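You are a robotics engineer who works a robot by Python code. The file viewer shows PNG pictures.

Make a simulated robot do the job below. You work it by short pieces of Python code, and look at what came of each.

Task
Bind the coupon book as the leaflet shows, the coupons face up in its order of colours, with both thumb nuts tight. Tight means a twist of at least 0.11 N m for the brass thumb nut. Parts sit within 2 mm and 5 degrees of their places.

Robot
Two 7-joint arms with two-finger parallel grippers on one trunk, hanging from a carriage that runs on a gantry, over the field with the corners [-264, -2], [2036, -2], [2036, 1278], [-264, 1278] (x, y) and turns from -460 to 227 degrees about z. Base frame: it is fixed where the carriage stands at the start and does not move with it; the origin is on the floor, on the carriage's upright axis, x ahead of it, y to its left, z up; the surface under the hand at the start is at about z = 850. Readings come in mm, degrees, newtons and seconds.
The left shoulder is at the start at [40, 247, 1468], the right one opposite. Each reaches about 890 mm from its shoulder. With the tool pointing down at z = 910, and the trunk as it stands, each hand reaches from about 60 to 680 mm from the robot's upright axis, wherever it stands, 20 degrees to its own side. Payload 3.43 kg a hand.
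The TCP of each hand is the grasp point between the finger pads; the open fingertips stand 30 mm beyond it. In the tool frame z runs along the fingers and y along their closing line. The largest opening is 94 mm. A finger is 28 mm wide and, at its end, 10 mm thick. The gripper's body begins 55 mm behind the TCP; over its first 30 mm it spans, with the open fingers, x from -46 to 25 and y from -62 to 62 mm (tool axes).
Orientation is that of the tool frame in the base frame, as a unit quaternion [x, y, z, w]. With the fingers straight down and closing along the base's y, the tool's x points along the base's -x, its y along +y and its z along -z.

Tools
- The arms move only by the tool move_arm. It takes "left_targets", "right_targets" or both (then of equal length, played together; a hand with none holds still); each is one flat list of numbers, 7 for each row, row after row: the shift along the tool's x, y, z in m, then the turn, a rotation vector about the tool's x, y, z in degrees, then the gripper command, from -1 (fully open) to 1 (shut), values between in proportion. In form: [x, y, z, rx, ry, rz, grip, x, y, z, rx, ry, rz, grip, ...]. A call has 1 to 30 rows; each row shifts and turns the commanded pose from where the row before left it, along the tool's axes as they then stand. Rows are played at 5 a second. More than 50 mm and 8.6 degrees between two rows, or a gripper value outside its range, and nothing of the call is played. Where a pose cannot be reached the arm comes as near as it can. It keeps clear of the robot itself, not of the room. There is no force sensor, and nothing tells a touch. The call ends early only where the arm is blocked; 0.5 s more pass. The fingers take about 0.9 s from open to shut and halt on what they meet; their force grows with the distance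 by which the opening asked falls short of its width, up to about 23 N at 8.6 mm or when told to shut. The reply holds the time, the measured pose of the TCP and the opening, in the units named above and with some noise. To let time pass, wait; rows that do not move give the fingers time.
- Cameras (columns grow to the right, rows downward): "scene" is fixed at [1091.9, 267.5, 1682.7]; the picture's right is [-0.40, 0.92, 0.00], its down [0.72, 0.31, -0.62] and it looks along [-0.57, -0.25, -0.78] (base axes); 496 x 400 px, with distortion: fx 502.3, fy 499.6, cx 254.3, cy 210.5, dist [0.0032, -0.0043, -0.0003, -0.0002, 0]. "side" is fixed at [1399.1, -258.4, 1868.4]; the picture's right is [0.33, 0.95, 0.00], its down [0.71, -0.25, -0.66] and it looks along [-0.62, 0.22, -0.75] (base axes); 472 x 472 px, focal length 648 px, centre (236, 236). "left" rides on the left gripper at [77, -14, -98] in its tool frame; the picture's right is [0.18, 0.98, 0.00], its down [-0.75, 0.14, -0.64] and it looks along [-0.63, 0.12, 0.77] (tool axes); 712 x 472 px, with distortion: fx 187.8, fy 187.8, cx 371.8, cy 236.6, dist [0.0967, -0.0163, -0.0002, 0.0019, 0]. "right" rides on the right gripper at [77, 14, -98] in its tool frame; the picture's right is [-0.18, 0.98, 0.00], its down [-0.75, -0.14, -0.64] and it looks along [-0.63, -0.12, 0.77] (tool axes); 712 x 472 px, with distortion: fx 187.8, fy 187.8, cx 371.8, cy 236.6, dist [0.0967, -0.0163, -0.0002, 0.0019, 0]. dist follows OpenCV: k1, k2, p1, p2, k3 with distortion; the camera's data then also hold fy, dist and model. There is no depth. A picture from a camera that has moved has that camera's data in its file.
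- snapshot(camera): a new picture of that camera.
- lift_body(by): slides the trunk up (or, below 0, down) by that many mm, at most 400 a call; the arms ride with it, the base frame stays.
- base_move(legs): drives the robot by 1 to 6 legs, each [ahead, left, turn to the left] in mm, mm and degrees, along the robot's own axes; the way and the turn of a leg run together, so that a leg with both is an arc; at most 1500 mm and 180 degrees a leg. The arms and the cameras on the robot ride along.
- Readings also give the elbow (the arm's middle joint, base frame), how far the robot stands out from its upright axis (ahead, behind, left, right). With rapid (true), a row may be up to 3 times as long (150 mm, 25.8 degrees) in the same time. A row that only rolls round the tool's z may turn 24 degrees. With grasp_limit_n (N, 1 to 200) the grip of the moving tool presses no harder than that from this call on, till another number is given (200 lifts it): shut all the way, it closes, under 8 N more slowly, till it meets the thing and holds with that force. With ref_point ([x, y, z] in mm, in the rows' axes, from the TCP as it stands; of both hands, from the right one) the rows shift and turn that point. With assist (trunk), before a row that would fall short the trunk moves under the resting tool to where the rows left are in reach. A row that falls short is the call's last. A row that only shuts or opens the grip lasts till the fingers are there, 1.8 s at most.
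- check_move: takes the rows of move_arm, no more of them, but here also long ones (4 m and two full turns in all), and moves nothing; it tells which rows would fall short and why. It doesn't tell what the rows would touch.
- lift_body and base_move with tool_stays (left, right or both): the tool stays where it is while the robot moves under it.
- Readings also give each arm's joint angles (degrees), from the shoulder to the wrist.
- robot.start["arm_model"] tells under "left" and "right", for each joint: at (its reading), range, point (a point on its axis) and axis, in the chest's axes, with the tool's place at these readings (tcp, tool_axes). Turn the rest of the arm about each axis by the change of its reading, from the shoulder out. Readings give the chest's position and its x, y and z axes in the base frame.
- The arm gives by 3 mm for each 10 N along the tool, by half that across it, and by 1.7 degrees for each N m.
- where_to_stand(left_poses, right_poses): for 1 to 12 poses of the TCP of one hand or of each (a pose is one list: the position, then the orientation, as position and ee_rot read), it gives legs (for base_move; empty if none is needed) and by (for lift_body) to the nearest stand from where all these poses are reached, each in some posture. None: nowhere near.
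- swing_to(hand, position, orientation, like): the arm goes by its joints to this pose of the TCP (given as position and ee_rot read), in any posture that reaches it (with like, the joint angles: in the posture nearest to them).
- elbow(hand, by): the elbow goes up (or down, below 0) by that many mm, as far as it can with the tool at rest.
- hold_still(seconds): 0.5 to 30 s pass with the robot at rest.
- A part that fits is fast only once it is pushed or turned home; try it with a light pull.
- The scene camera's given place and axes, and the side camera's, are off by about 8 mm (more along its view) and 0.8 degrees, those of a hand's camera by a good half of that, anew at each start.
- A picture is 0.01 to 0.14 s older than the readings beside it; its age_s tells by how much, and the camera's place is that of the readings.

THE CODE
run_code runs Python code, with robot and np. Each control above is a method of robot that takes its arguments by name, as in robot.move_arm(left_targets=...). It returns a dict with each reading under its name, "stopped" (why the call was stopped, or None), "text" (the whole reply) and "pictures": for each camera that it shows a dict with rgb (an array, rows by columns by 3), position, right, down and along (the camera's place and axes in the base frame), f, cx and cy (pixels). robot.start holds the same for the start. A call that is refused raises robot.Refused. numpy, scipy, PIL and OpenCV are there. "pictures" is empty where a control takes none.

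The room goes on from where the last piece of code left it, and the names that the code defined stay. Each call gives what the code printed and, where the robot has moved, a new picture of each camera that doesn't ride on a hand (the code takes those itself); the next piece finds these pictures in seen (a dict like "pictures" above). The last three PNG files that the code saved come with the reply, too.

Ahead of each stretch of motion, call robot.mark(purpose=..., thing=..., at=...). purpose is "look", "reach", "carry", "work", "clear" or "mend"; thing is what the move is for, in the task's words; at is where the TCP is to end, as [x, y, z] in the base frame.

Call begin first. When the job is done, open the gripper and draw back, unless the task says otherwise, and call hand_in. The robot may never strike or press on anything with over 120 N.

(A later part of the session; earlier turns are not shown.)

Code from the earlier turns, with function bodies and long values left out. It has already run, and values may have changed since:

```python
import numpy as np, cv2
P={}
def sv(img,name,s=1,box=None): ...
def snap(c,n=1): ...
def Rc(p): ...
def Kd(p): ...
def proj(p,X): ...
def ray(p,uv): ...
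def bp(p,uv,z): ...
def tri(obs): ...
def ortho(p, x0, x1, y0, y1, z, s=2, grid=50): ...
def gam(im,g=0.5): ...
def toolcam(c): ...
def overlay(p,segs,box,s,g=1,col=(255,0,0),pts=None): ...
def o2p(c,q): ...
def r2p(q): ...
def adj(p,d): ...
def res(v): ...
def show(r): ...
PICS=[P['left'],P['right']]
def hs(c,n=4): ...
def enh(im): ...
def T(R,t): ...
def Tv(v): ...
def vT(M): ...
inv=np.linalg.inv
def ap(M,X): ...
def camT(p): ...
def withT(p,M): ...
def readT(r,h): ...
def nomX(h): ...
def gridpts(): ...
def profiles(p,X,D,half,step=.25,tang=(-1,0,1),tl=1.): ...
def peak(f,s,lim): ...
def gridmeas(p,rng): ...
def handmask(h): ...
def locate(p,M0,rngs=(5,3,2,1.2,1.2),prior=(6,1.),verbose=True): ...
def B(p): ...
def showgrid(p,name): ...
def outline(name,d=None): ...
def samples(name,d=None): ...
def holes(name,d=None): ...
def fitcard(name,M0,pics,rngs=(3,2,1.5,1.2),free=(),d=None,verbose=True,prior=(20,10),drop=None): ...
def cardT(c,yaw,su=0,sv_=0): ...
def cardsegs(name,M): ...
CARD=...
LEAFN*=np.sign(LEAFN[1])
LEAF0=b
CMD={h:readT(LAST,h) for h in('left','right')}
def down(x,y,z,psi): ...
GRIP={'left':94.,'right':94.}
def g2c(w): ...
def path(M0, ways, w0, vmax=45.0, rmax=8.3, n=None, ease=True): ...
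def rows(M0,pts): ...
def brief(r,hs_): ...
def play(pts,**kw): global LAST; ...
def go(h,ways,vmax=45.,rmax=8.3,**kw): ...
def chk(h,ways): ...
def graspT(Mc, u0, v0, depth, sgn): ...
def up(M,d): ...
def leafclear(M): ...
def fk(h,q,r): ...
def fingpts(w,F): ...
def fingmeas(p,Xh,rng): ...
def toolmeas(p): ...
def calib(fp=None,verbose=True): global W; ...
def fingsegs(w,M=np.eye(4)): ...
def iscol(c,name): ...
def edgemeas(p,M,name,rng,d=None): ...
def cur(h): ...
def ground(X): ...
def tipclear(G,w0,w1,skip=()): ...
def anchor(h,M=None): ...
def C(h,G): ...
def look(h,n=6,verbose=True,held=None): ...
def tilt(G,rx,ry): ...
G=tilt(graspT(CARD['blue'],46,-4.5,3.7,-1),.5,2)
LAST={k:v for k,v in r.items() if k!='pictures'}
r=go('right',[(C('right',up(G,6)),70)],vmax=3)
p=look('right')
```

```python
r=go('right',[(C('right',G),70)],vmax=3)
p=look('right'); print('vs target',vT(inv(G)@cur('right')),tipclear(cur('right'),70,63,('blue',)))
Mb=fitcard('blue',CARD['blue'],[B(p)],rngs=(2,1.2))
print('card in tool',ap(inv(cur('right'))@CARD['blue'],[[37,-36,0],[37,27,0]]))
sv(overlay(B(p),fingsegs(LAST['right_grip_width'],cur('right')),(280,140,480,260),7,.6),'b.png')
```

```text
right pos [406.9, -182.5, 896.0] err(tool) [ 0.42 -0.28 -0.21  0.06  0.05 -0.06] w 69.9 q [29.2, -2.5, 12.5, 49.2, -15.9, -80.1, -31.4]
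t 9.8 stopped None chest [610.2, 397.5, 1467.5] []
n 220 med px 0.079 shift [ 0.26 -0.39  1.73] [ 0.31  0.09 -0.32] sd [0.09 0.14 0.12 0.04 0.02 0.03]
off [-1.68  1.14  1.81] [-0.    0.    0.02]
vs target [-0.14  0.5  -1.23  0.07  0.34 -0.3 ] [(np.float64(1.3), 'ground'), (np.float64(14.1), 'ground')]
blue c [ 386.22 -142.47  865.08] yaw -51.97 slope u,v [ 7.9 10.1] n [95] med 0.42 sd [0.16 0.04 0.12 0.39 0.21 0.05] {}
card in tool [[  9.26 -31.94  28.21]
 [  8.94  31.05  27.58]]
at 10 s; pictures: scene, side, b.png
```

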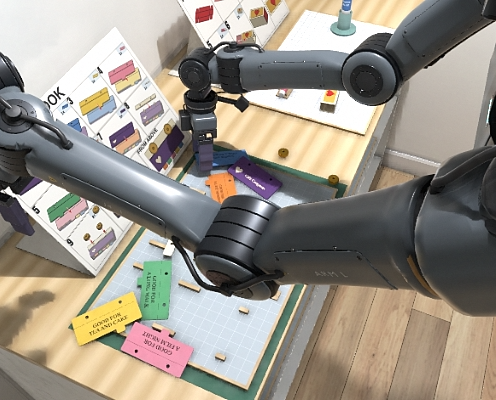

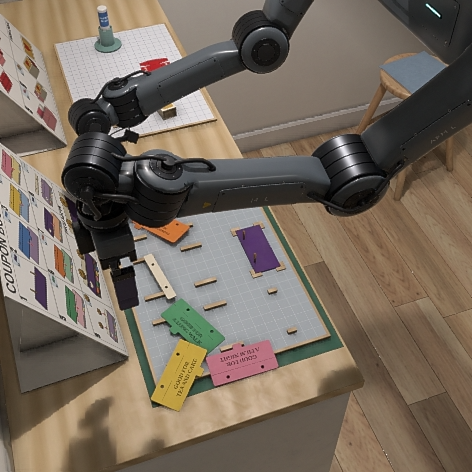

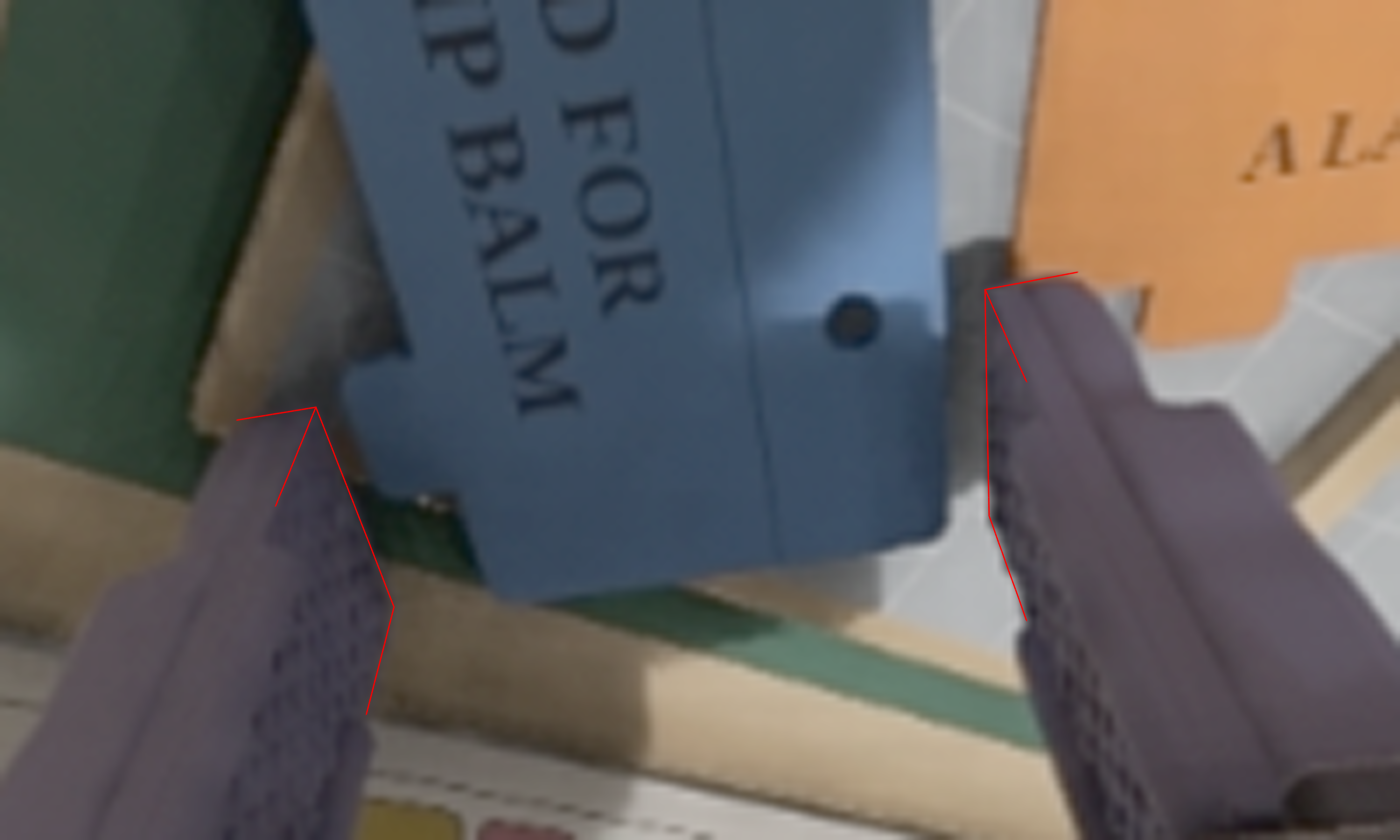

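```python
M=CMD['right']@Tv([0,-.3,1.1,0,0,0])
r=play({'right':[(M,70),(M,0)]},grasp_limit_n=10)
p=look('right',held='blue'); print('vs target',vT(inv(G)@cur('right')))
Mb=fitcard('blue',CARD['blue'],[B(p)],rngs=(3,2,1.2))
print('card in tool',ap(inv(cur('right'))@Mb,[[37,-36,0],[37,27,0]]))
sv(overlay(B(p),fingsegs(LAST['right_grip_width'],cur('right')),(280,140,480,260),7,.6),'b.png')
```

```text
right pos [406.2, -181.7, 895.1] err(tool) [ 1.57 -0.16 -0.54  0.11  0.16 -0.06] w 62.4 q [29.3, -2.5, 12.3, 49.0, -15.8, -79.8, -31.4]
t 10.9 stopped None chest [610.3, 397.5, 1467.4] []
n 226 med px 0.07 shift [0.52 0.2  0.06] [ 0.05 -0.07 -0.05] sd [0.08 0.13 0.11 0.03 0.02 0.03]
off [-1.33  1.34  1.77] [0.   0.1  0.01]
vs target [-0.19  0.58 -0.02  0.15  0.4  -0.28]
blue c [ 386.12 -141.9   865.27] yaw -51.77 slope u,v [ 8.26 10.37] n [89] med 0.5 sd [0.23 0.05 0.13 0.42 0.31 0.09] {}
card in tool [[  9.43 -31.44  26.75]
 [  9.35  31.55  25.85]]
at 11 s; pictures: scene, side, b.png
```

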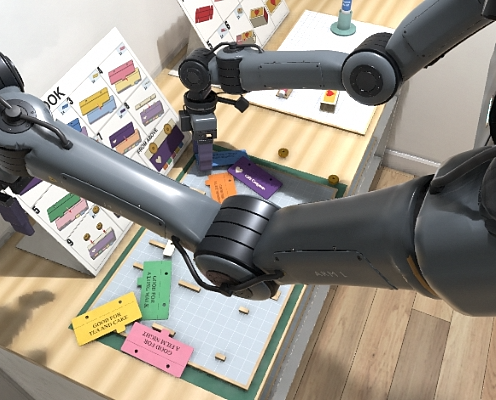

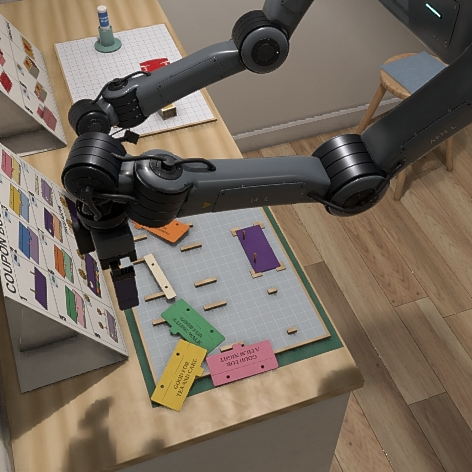

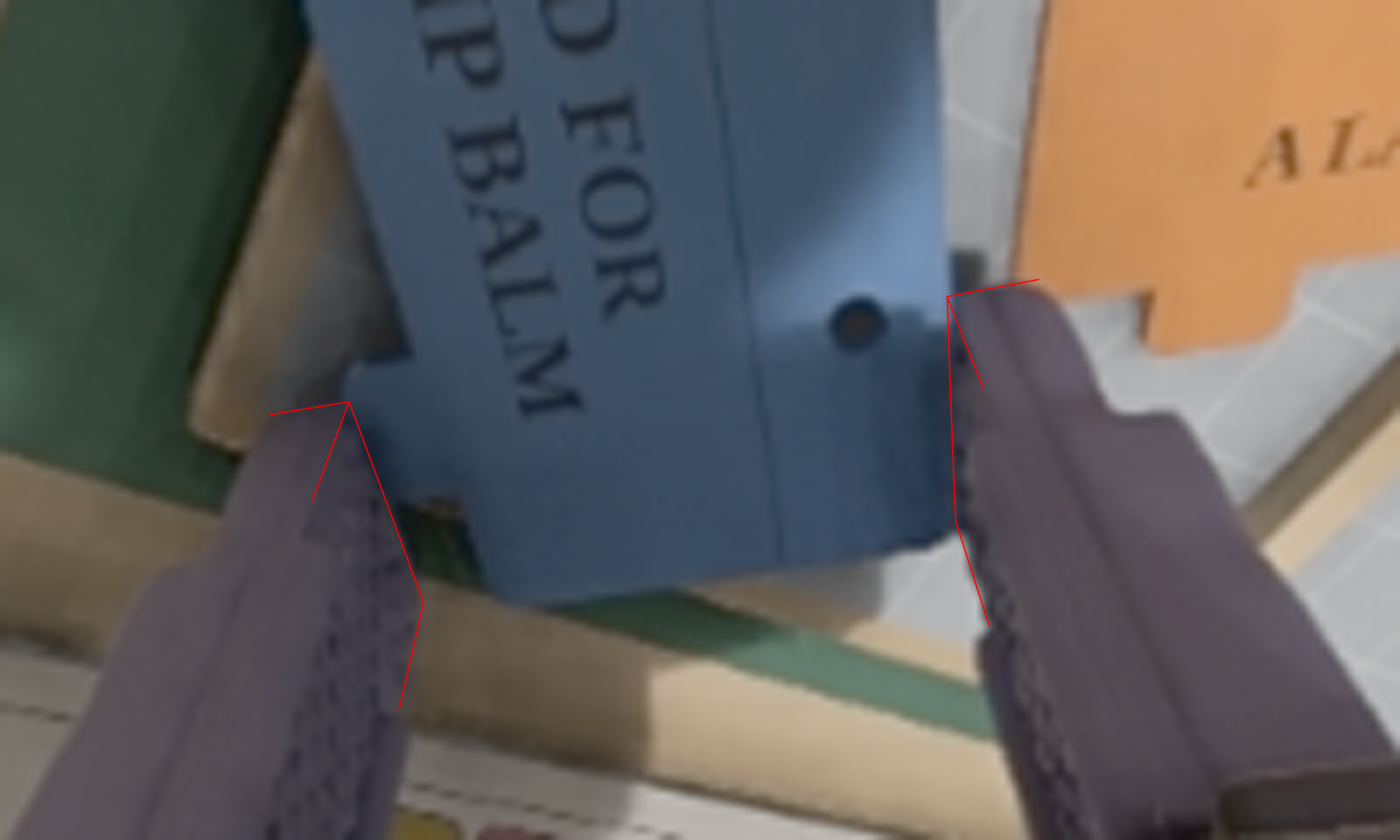

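```python
INH={'right':inv(cur('right'))@Mb}
def sh(M,d): N=M.copy(); N[:3,3]+=d; return N
BK=cardT([605.45,74.8,861.4],180)
def toolfor(h,Mc): return Mc@inv(INH[h])
pre=toolfor('right',sh(BK,[0,-75,52]))
robot.mark(purpose='carry',thing='blue coupon',at=toolfor('right',sh(BK,[0,0,4]))[:3,3].tolist())
M0=CMD['right']; GRIP['right']=0
a=path(M0,[(sh(M0,[-8,-2,3]),0),(sh(M0,[-20,-5,7]),0),(sh(M0,[-24,-3,25]),0),(sh(M0,[-16,10,55]),0)],0,vmax=40)
b=path(a[-1][0],[(C('right',pre),0)],0)
for M,w in (a+b)[::3]: q=ap(M@INH['right'],[[-60,-27,0],[-60,27,0],[60,27,0],[60,-27,0]]); print(M[:3,3],q[:,2].min().round(1),leafclear(M).round(0),((q-LEAF0)@LEAFN).min().round(0))
r=play({'right':a+b})
p=look('right',held='blue'); print('vs target',vT(inv(pre)@cur('right')))
Mb=fitcard('blue',cur('right')@INH['right'],[B(p)],rngs=(3,2,1.2)); print(vT(inv(INH['right'])@inv(cur('right'))@Mb))
sv(overlay(B(p),cardsegs('blue',Mb)+cardsegs('back',BK),(160,0,560,280),4,.7),'b.png')
```

```text
[ 399.4  -184.8   897.76] 852.9 17.0 41.0
[ 391.4  -172.8   949.76] 904.9 54.0 77.0
[ 422.89 -139.91  947.46] 908.2 96.0 108.0
[ 454.37 -107.02  945.17] 911.6 133.0 138.0
[485.86 -74.12 942.87] 914.0 141.0 155.0
[517.34 -41.23 940.58] 913.0 156.0 177.0
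[548.82  -8.34 938.28] 911.9 180.0 204.0
right pos [559.6, 0.8, 938.1] err(tool) [ 0.3   1.82 -0.59  0.11 -0.17 -0.26] w 62.4 q [5.3, -1.1, -37.2, 89.3, 53.9, -95.8, 74.9]
t 15.4 stopped None chest [610.2, 397.4, 1467.5] []
n 319 med px 0.094 shift [ 2.1  -2.74  0.15] [-0.09  0.13 -0.16] sd [0.1  0.13 0.06 0.03 0.02 0.02]
off [ 0.56 -1.63  2.03] [0.02 0.19 0.22]
vs target [ 1.9   2.97 -0.23  0.02 -0.09 -0.21]
blue c [607.23  -2.98 913.48] yaw -179.79 slope u,v [-0.34  0.35] n [97] med 0.42 sd [0.2  0.03 0.12 0.32 0.2  0.05] {}
[ 0.09 -0.02 -0.11  0.36  0.42 -0.  ]
at 15 s; pictures: scene, side, b.png
```

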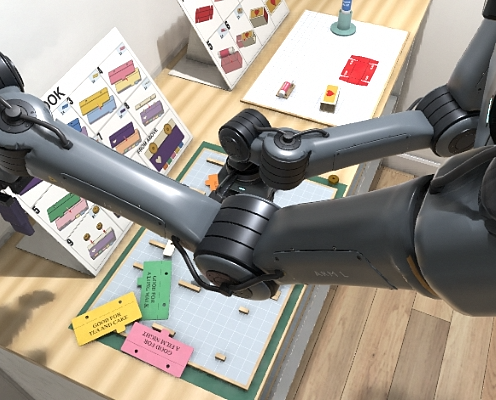

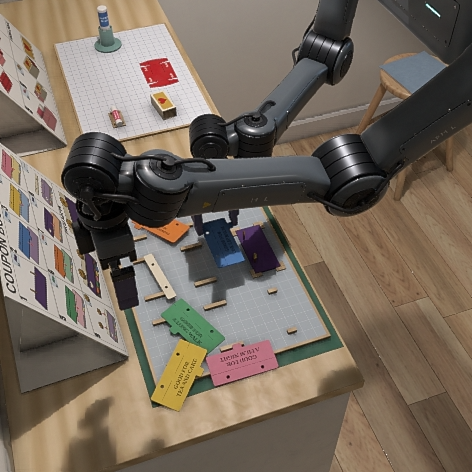

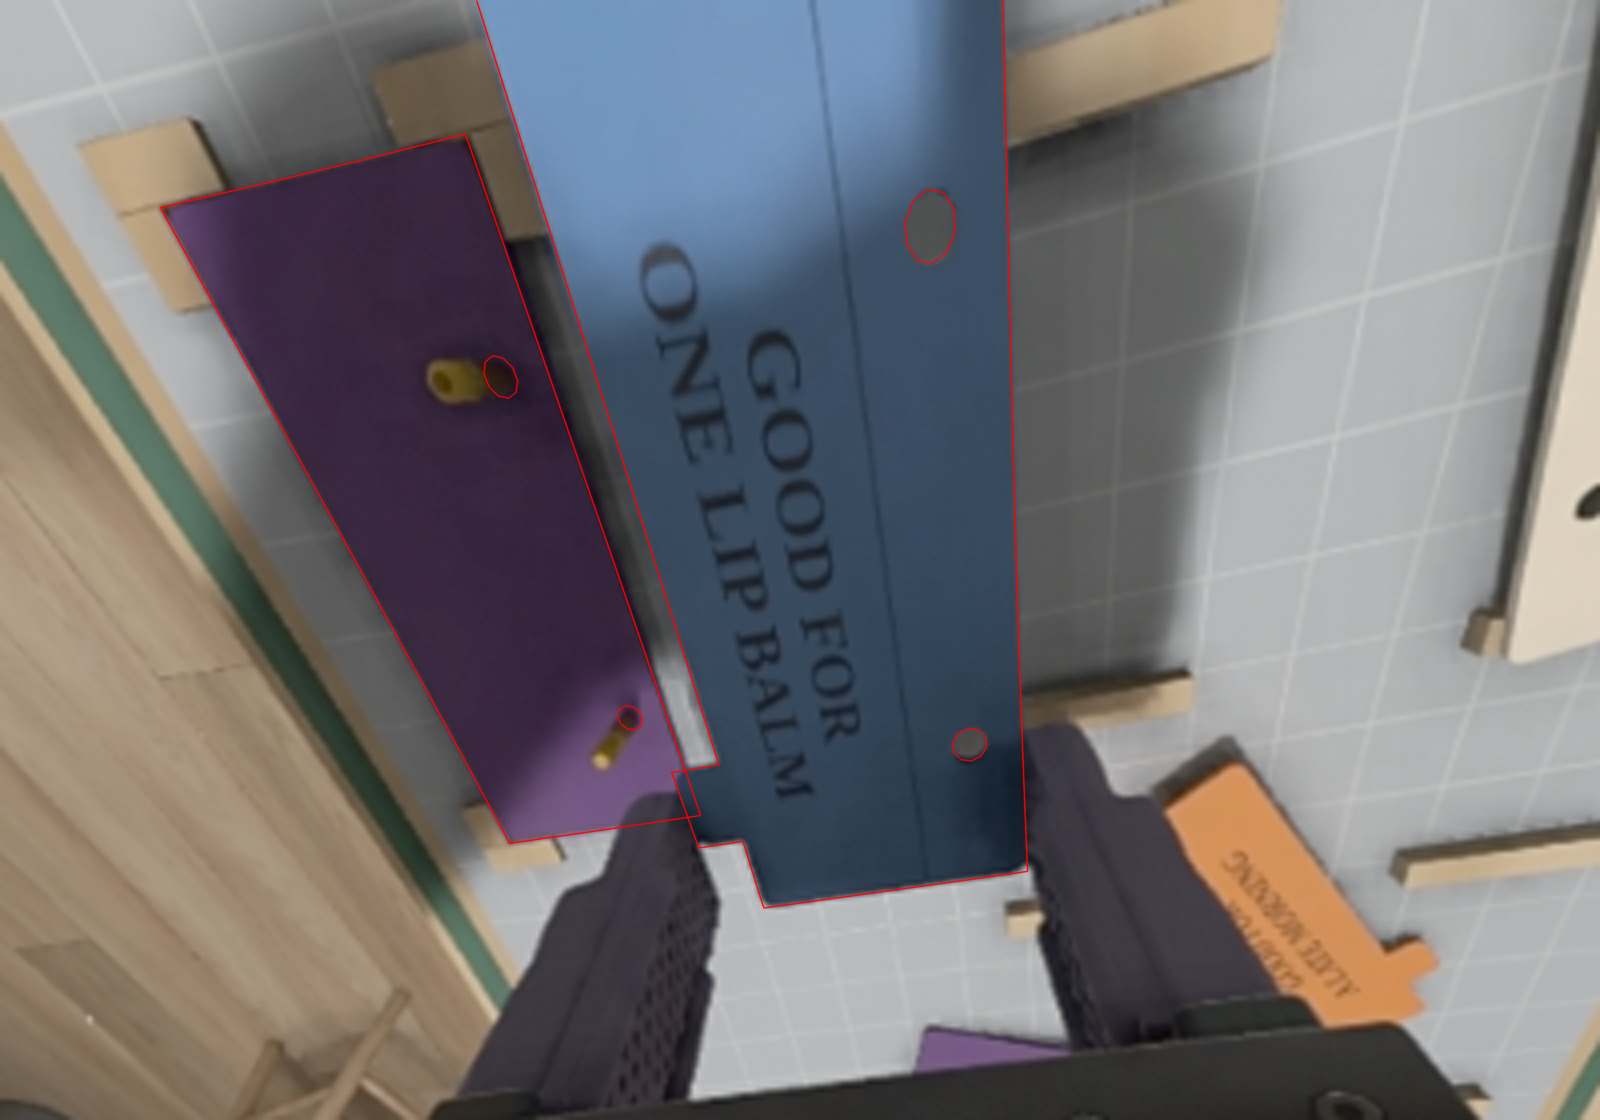

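```python
def circ(c,r,n=16,M=np.eye(4)):
    q=[ap(M,np.array(c)+r*np.array([np.cos(t),np.sin(t),0])) for t in np.linspace(0,2*np.pi,n+1)]; return list(zip(q,q[1:]))
def crop(p,X,half,s,segs=[],g=.6):
    c=np.round(proj(p,np.array(X,float))).astype(int); H,Wd=p['rgb'].shape[:2]; c=np.clip(c,half,[Wd-half,H-half])
    box=(c[0]-half,c[1]-half,c[0]+half,c[1]+half); return overlay(p,segs,box,s,g),box
POST=np.array([[573.45,56.8],[637.45,56.8]])
def postsegs(zt=889.): return sum([circ([x,y,zt],1.4)+circ([x,y,zt-2],2.5)+circ([x,y,861.4],2.5) for x,y in POST],[])
ims=[[crop(B(q),[x,y,877],20,12,postsegs())[0] for q in(PICS[-1],PICS[3],PICS[0])] for x,y in POST]
ims2=[[crop(B(q),[x,y,877],20,12,[])[0] for q in(PICS[-1],PICS[3],PICS[0])] for x,y in POST]
sv(np.vstack([np.hstack(i) for i in ims]),'a.png');sv(np.vstack([np.hstack(i) for i in ims2]),'b.png')
print([[crop(B(q),[x,y,877],20,12,[])[1] for q in(PICS[-1],PICS[3],PICS[0])] for x,y in POST])
fitcard('back',BK,[B(PICS[-1]),B(PICS[3])],rngs=(2,1.2))
```

```text
[[(np.int64(293), np.int64(165), np.int64(333), np.int64(205)), (np.int64(497), np.int64(112), np.int64(537), np.int64(152)), (np.int64(287), np.int64(62), np.int64(327), np.int64(102))], [(np.int64(256), np.int64(74), np.int64(296), np.int64(114)), (np.int64(576), np.int64(96), np.int64(616), np.int64(136)), (np.int64(289), np.int64(113), np.int64(329), np.int64(153))]]
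back c [605.32  74.9  861.72] yaw 179.95 slope u,v [-0.04  0.71] n [105, 108] med 0.38 sd [0.04 0.03 0.06 0.16 0.07 0.04] {}
at 15 s; pictures: a.png, b.png
```

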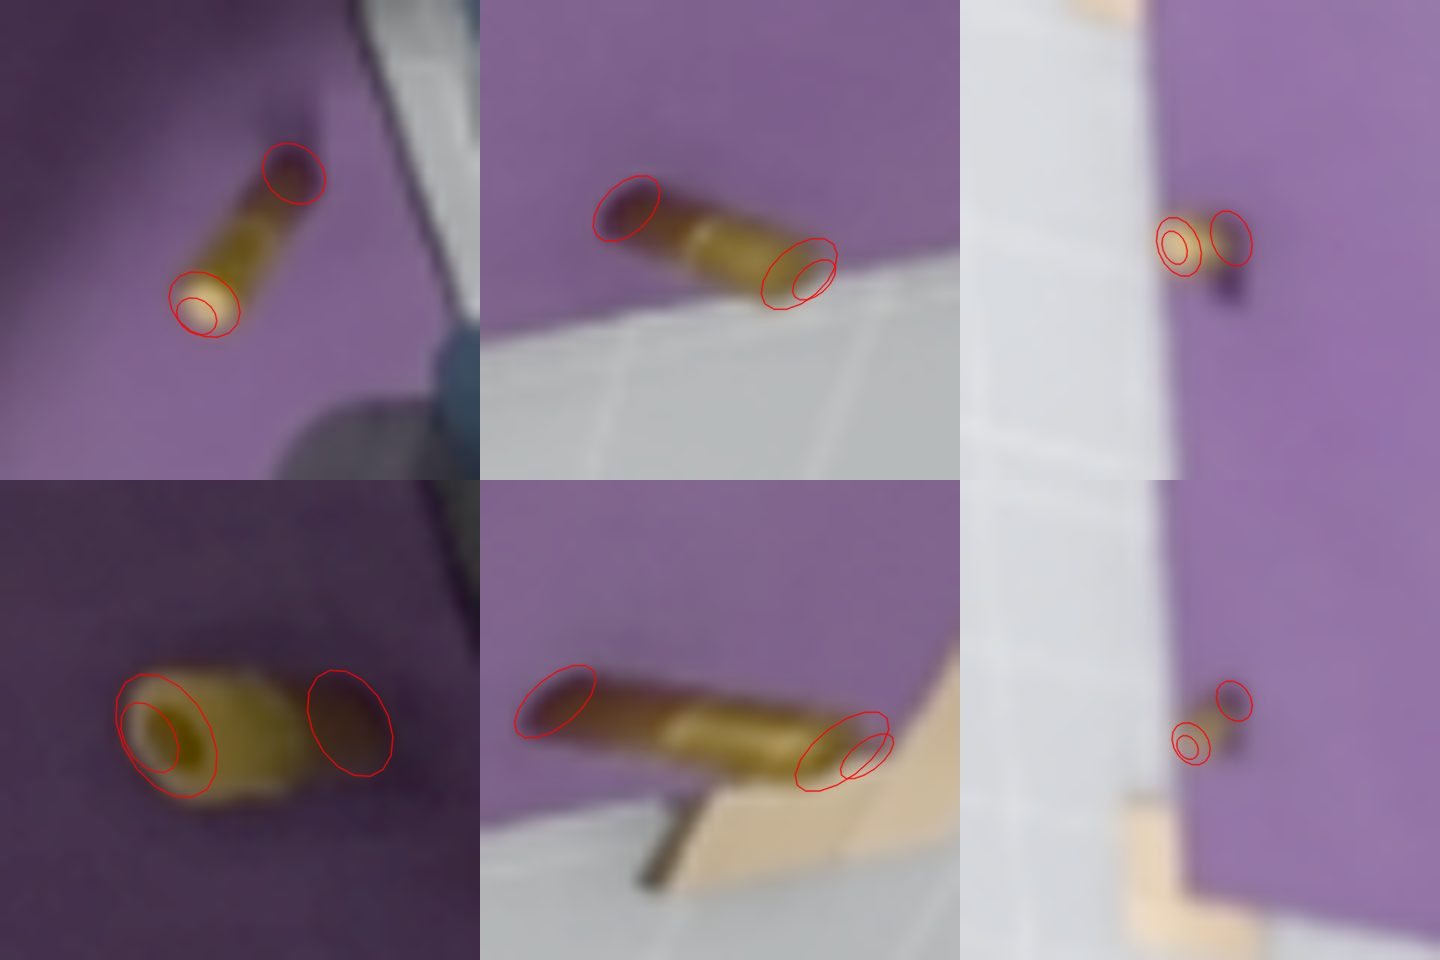

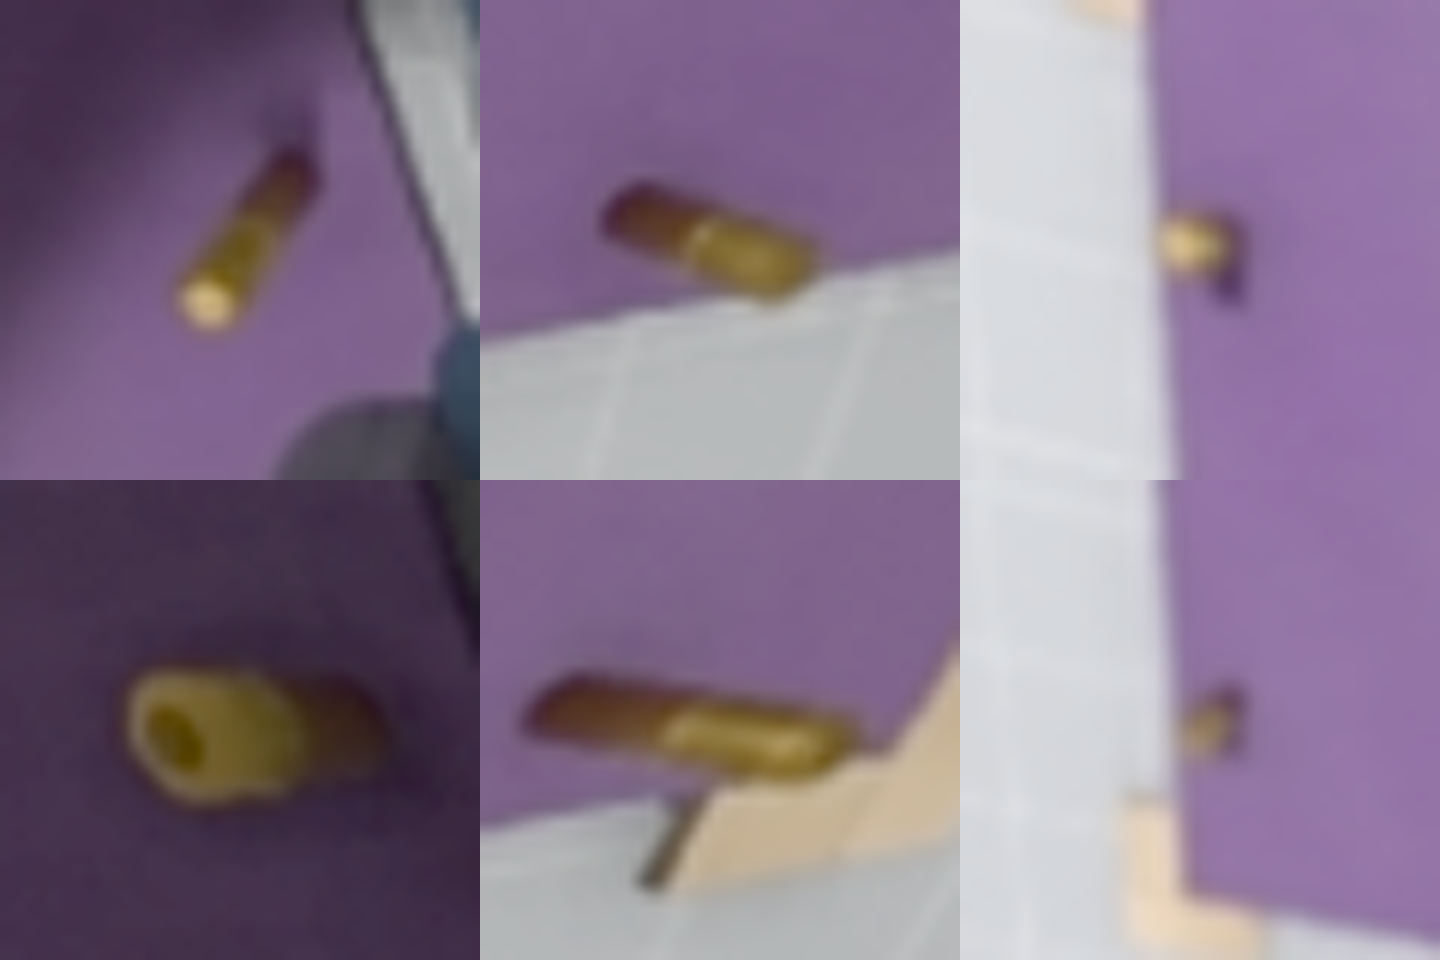

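```python
def cp(b,q,s=12): return np.array(b[:2])+(np.array(q)+.5)/s-.5
t1=tri([(B(PICS[-1]),cp((293,165),(208,302))),(B(PICS[3]),cp((497,112),(313,275))),(B(PICS[0]),cp((287,62),(223,243)))])
t2=tri([(B(PICS[-1]),cp((256,74),(176,260))),(B(PICS[3]),cp((576,96),(358,270)))])
print(t1,t2)
INH['right']=inv(cur('right'))@Mb
print(vT(INH['right']))
```

```text
(array([573.27,  56.85, 886.36]), [array([-0.1,  0.1]), array([-0.1, -0.3]), array([-0.2,  0.1])]) (array([637.37,  56.71, 886.59]), [array([-0.3, -0.2]), array([-0.3,  0.2])])
[ 46.26   4.61  27.87  -0.13 178.06  -1.83]
at 15 s; pictures: none, as the robot has not moved
```

```python
POST=np.array([[573.3,56.85],[637.35,56.75]]); ZT=886.5
BK=cardT([605.33,74.8,861.5],179.92)
def at(z,d=(0,0)): M=BK.copy(); M[2,3]=z; M[:2,3]+=d; return M
def status(h,name,p,refit=True,tgt=None):
    Mc=cur(h)@INH[h]
    if refit:
        Mc=fitcard(name,Mc,[B(p)],rngs=(2,1.2),verbose=False); print('slip',vT(inv(INH[h])@inv(cur(h))@Mc))
    hl=ap(Mc,holes(name)); hl=hl[np.argsort(hl[:,0])]; print('holes-posts',(hl[:,:2]-POST).round(2).tolist(),'z',hl[:,2],'slope',np.degrees(np.arcsin(Mc[2,:2])))
    return Mc
def holeview(p,Mc,name,fn='a.png'):
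    hl=ap(Mc,holes(name)); S=sum([circ([x,y,ZT],1.5) for x,y in POST],[])
    sv(np.vstack([np.hstack([crop(B(p),x,20,12,s)[0] for x in hl]) for s in(S,[])]),fn)
r=go('right',[(C('right',toolfor('right',at(902,(0,-12)))),0),(C('right',toolfor('right',at(897,(0,-1)))),0),(C('right',toolfor('right',at(894))),0)],vmax=25)
p=look('right',held='blue'); Mc=status('right','blue',p); holeview(p,Mc,'blue')
```

```text
right pos [557.7, 79.8, 917.4] err(tool) [ 0.07  0.7   0.93  0.1  -0.06 -0.1 ] w 62.4 q [-4.0, 3.7, -43.4, 97.5, 57.9, -92.7, 77.7]
t 16.7 stopped None chest [610.3, 397.5, 1467.5] []
n 351 med px 0.082 shift [ 0.15  0.5  -1.62] [ 0.11 -0.25  0.08] sd [0.06 0.1  0.09 0.03 0.02 0.02]
off [ 1.   -0.63  0.29] [ 0.14  0.06 -0.  ]
slip [ 0.67 -0.09 -0.57 -0.23  0.4  -0.15]
holes-posts [[-0.29, 1.17], [-0.35, 0.77]] z [891.37 891.96] slope [-0.53 -0.35]
at 17 s; pictures: scene, side, a.png
```

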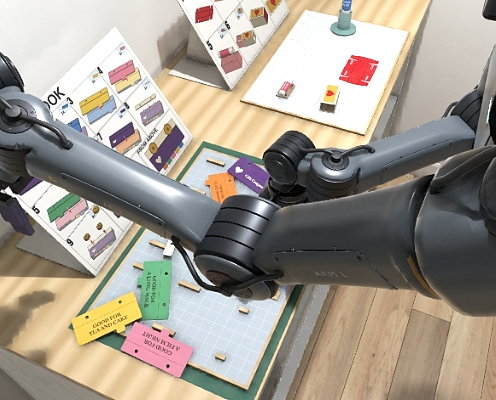

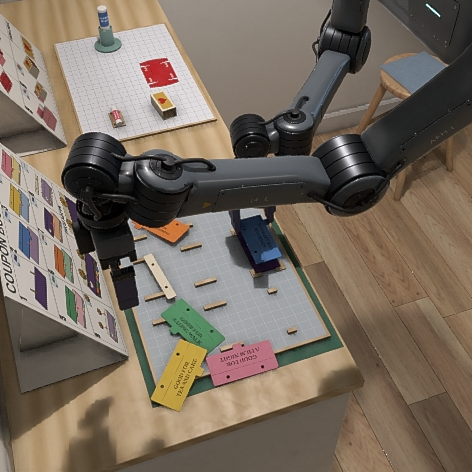

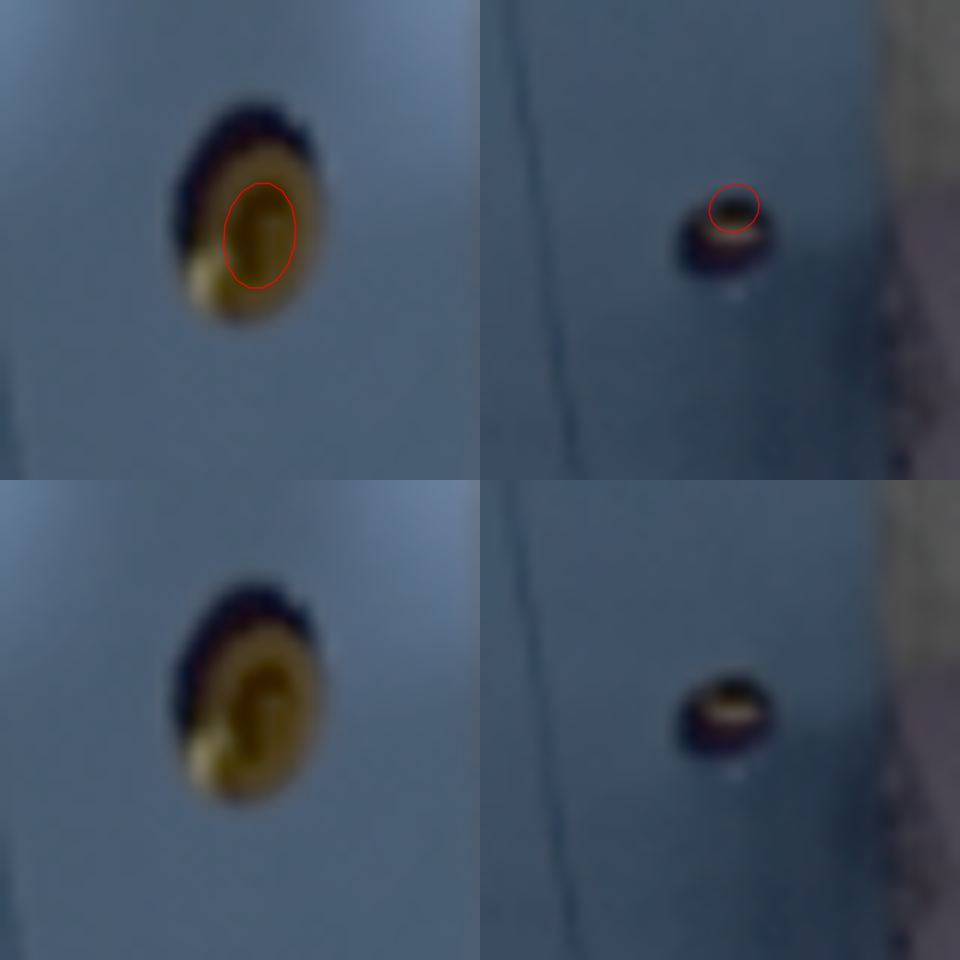

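```python
r=go('right',[(C('right',toolfor('right',at(889.3))),0)],vmax=1.7)
p=look('right',held='blue'); Mc=status('right','blue',p,False); holeview(p,Mc,'blue')
```

```text
right pos [558.5, 79.2, 913.8] err(tool) [ 1.29  0.31  1.63 -0.12  0.07  0.12] w 62.4 q [-4.5, 3.1, -42.8, 97.0, 57.6, -91.4, 77.1]
t 17.5 stopped None chest [610.3, 397.5, 1467.5] []
n 357 med px 0.088 shift [-0.34  0.9  -0.5 ] [0.05 0.24 0.33] sd [0.06 0.1  0.08 0.03 0.02 0.02]
off [ 0.64 -0.29 -0.27] [-0.25  0.09 -0.12]
holes-posts [[-0.42, 0.13], [-0.47, 0.01]] z [888.88 888.85] slope [0.03 0.39]
at 17 s; pictures: scene, side, a.png
```

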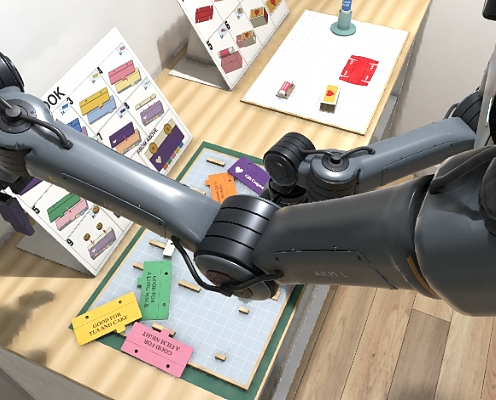

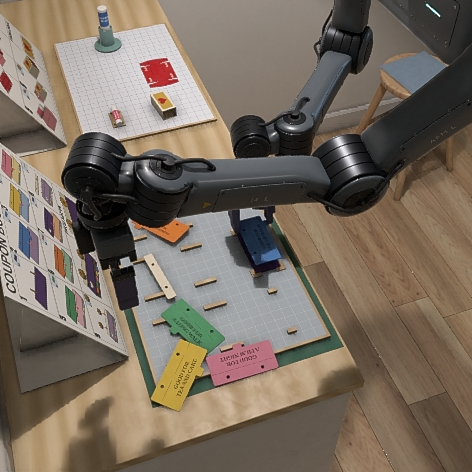

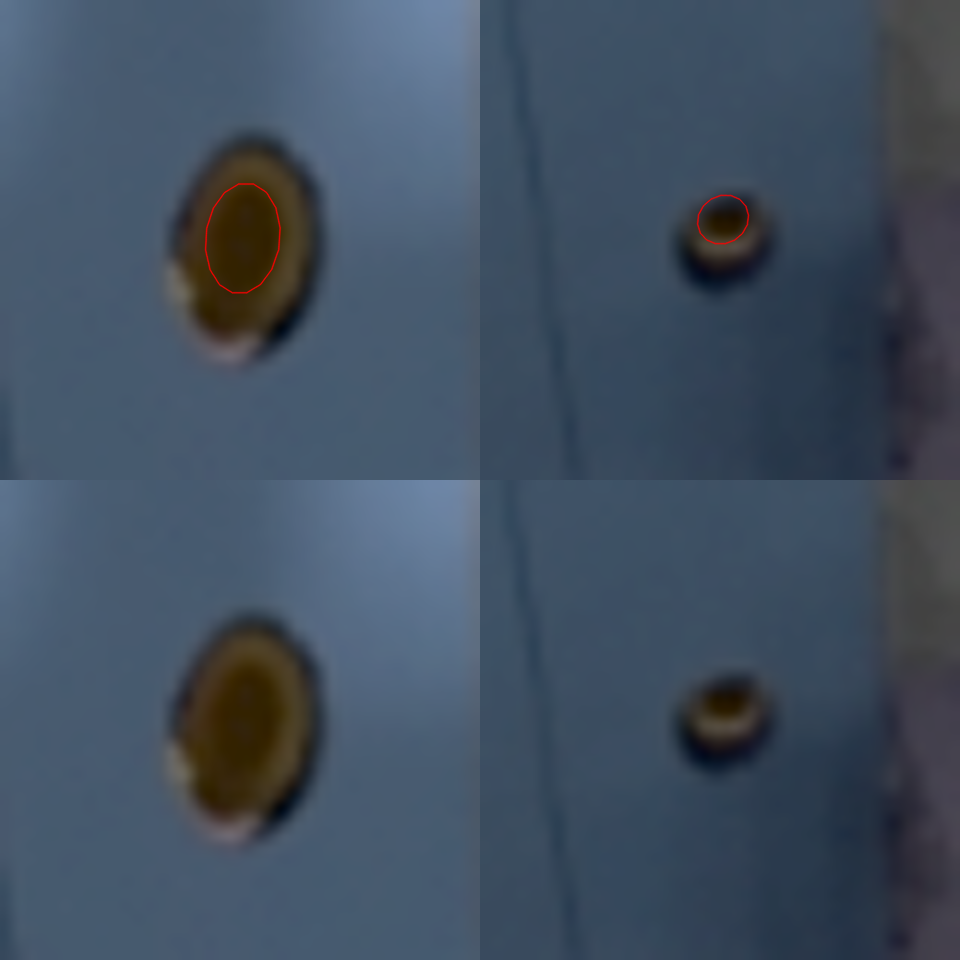

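```python
r=go('right',[(C('right',toolfor('right',at(883,(-.1,0)))),0),(C('right',toolfor('right',at(879,(-.1,0)))),0)],vmax=2.1)
p=look('right',held='blue'); Mc=status('right','blue',p,False);status('right','blue',p); holeview(p,Mc,'blue')
```

```text
right pos [557.4, 78.6, 905.3] err(tool) [-0.03  0.54  0.33 -0.05 -0.19 -0.22] w 62.4 q [-5.2, 1.7, -41.1, 95.3, 56.6, -90.1, 75.9]
t 18.8 stopped None chest [610.3, 397.5, 1467.5] []
n 311 med px 0.083 shift [0.32 0.81 1.11] [-0.2   0.11 -0.29] sd [0.07 0.1  0.08 0.03 0.02 0.02]
off [0.58 0.37 1.09] [-0.12  0.26  0.19]
holes-posts [[-0.12, 0.8], [-0.17, 1.15]] z [880.26 880.07] slope [ 0.17 -0.13]
slip [ 0.35 -0.05 -0.18 -0.11  0.19 -0.18]
holes-posts [[-0.53, 0.95], [-0.58, 1.09]] z [879.94 879.96] slope [-0.02 -0.24]
at 19 s; pictures: scene, side, a.png
```

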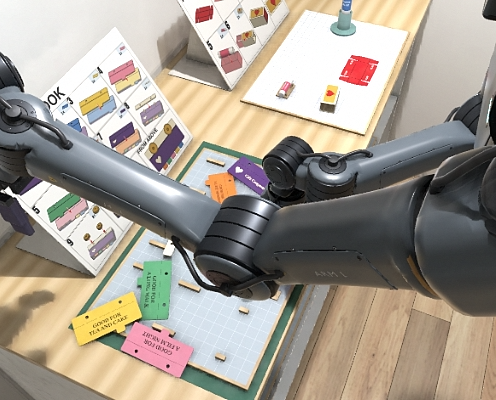

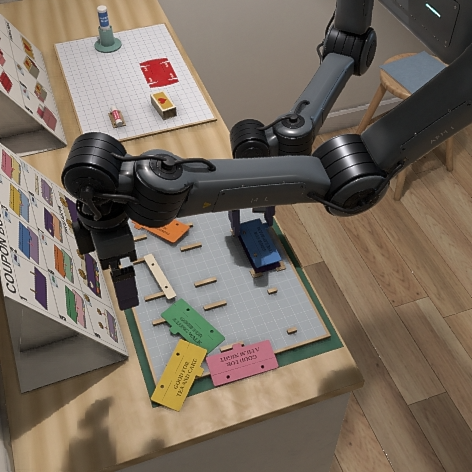

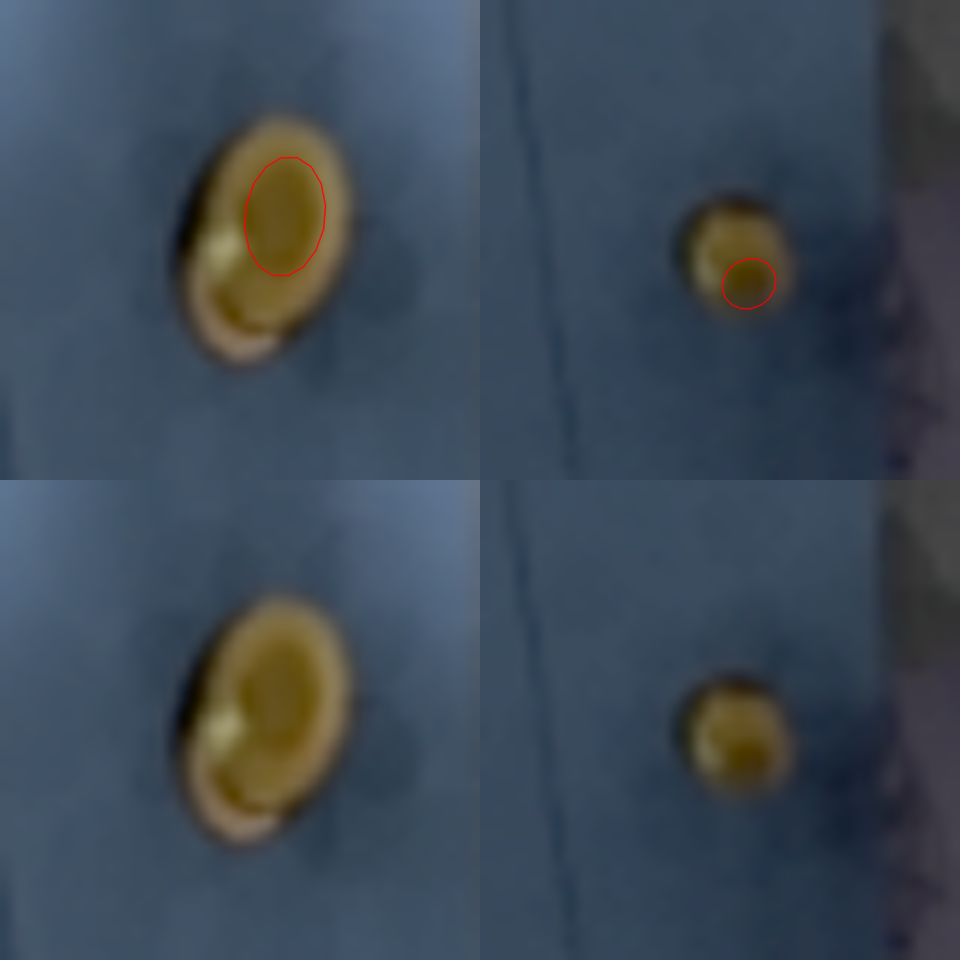

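```python
r=go('right',[(C('right',toolfor('right',at(876,(0,.2)))),0),(C('right',toolfor('right',at(866.6,(0,.2)))),0)],vmax=3.3)
p=look('right',held='blue'); Mc=status('right','blue',p,False);status('right','blue',p)
sv(overlay(B(p),[],(200,0,560,280),3,.6),'b.png')
```

```text
right pos [559.0, 77.9, 891.6] err(tool) [ 1.41  0.78  0.33 -0.15 -0.25 -0.07] w 62.2 q [-6.8, -1.3, -37.5, 92.9, 54.9, -86.4, 74.3]
t 20.3 stopped None chest [610.2, 397.5, 1467.5] []
n 279 med px 0.083 shift [ 0.13 -0.47  0.35] [ 0.   -0.02  0.15] sd [0.06 0.09 0.07 0.03 0.02 0.02]
off [ 0.71 -0.06  1.43] [-0.19  0.27  0.06]
holes-posts [[0.08, -0.3], [0.03, -0.44]] z [866.97 866.96] slope [0.01 0.07]
slip [ 0.16 -0.18  6.04  4.13  4.74 -0.13]
holes-posts [[-0.06, -0.09], [-0.33, -0.17]] z [871.66 876.93] slope [-4.73  4.19]
at 20 s; pictures: scene, side, b.png
```

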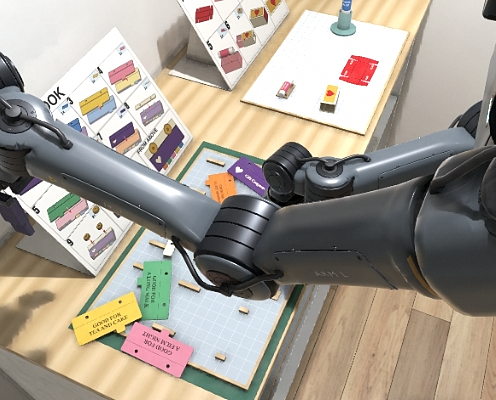

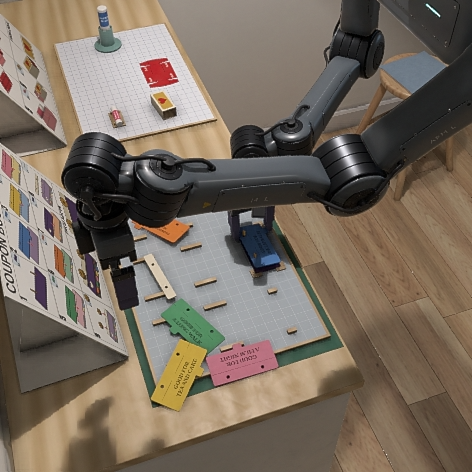

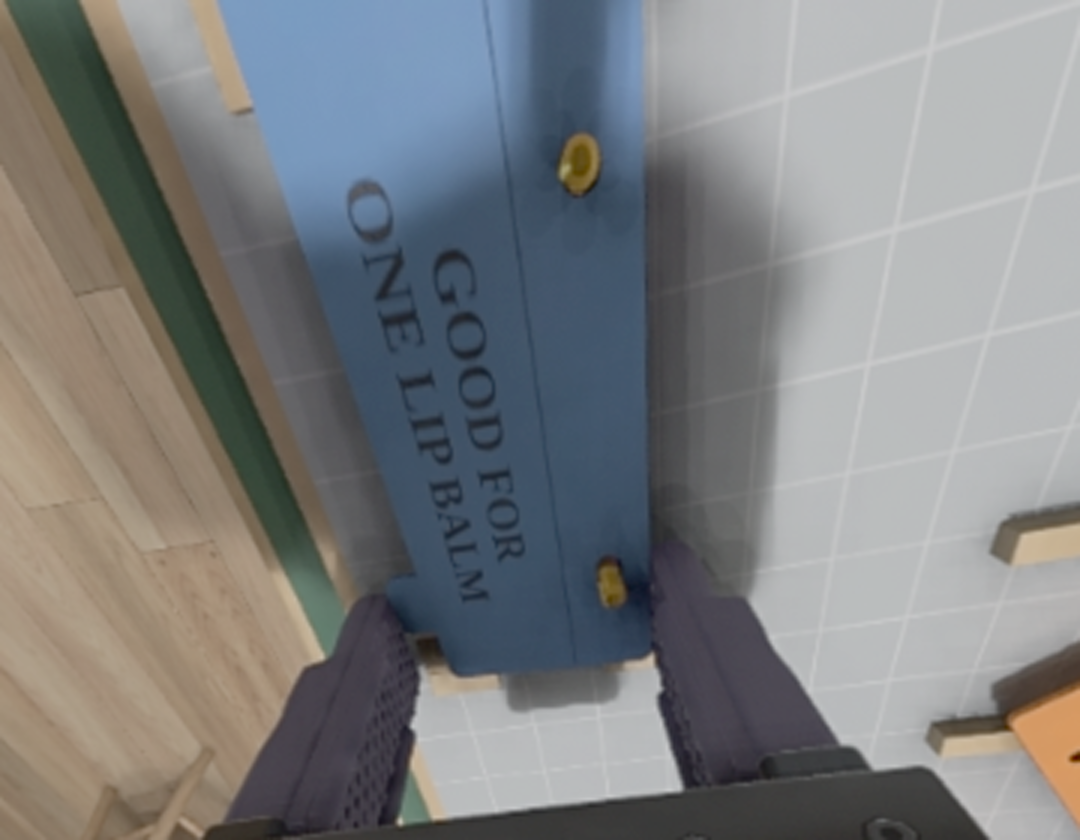

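```python
Mc=fitcard('blue',cur('right')@INH['right']@Tv([0,0,6,4,4.7,0]),[B(p)],rngs=(3,2,1.2))
print(ap(Mc,holes('blue')),ap(inv(cur('right'))@Mc,[[37,-36,0],[37,27,0]]))
ps=snap('side',8); ps=withT(ps,P['side']['Tb'])
S=sum([circ([x,y,z],2.5) for x,y in POST for z in(861.5,870,875,880,885)],[])
a=np.hstack([crop(B(PICS[3]),[637,57,875],18,20,s,.7)[0] for s in([],S)])
b=np.hstack([crop(B(p),[573,57,875],18,20,[],.6)[0],crop(ps,[605,70,875],36,10,[],.6)[0]])
sv(np.vstack([a,b]),'a.png')
sv(overlay(B(p),cardsegs('blue',Mc),(200,0,560,280),4,.6),'b.png')
```

```text
blue c [605.26  74.62 872.97] yaw 179.82 slope u,v [-4.77  4.09] n [93] med 0.36 sd [0.23 0.03 0.18 0.46 0.17 0.06] {}
[[636.99  56.57 876.92]
 [573.21  56.76 871.59]] [[  9.47 -31.53  26.95]
 [  9.21  31.21  21.23]]
at 20 s; pictures: a.png, b.png
```

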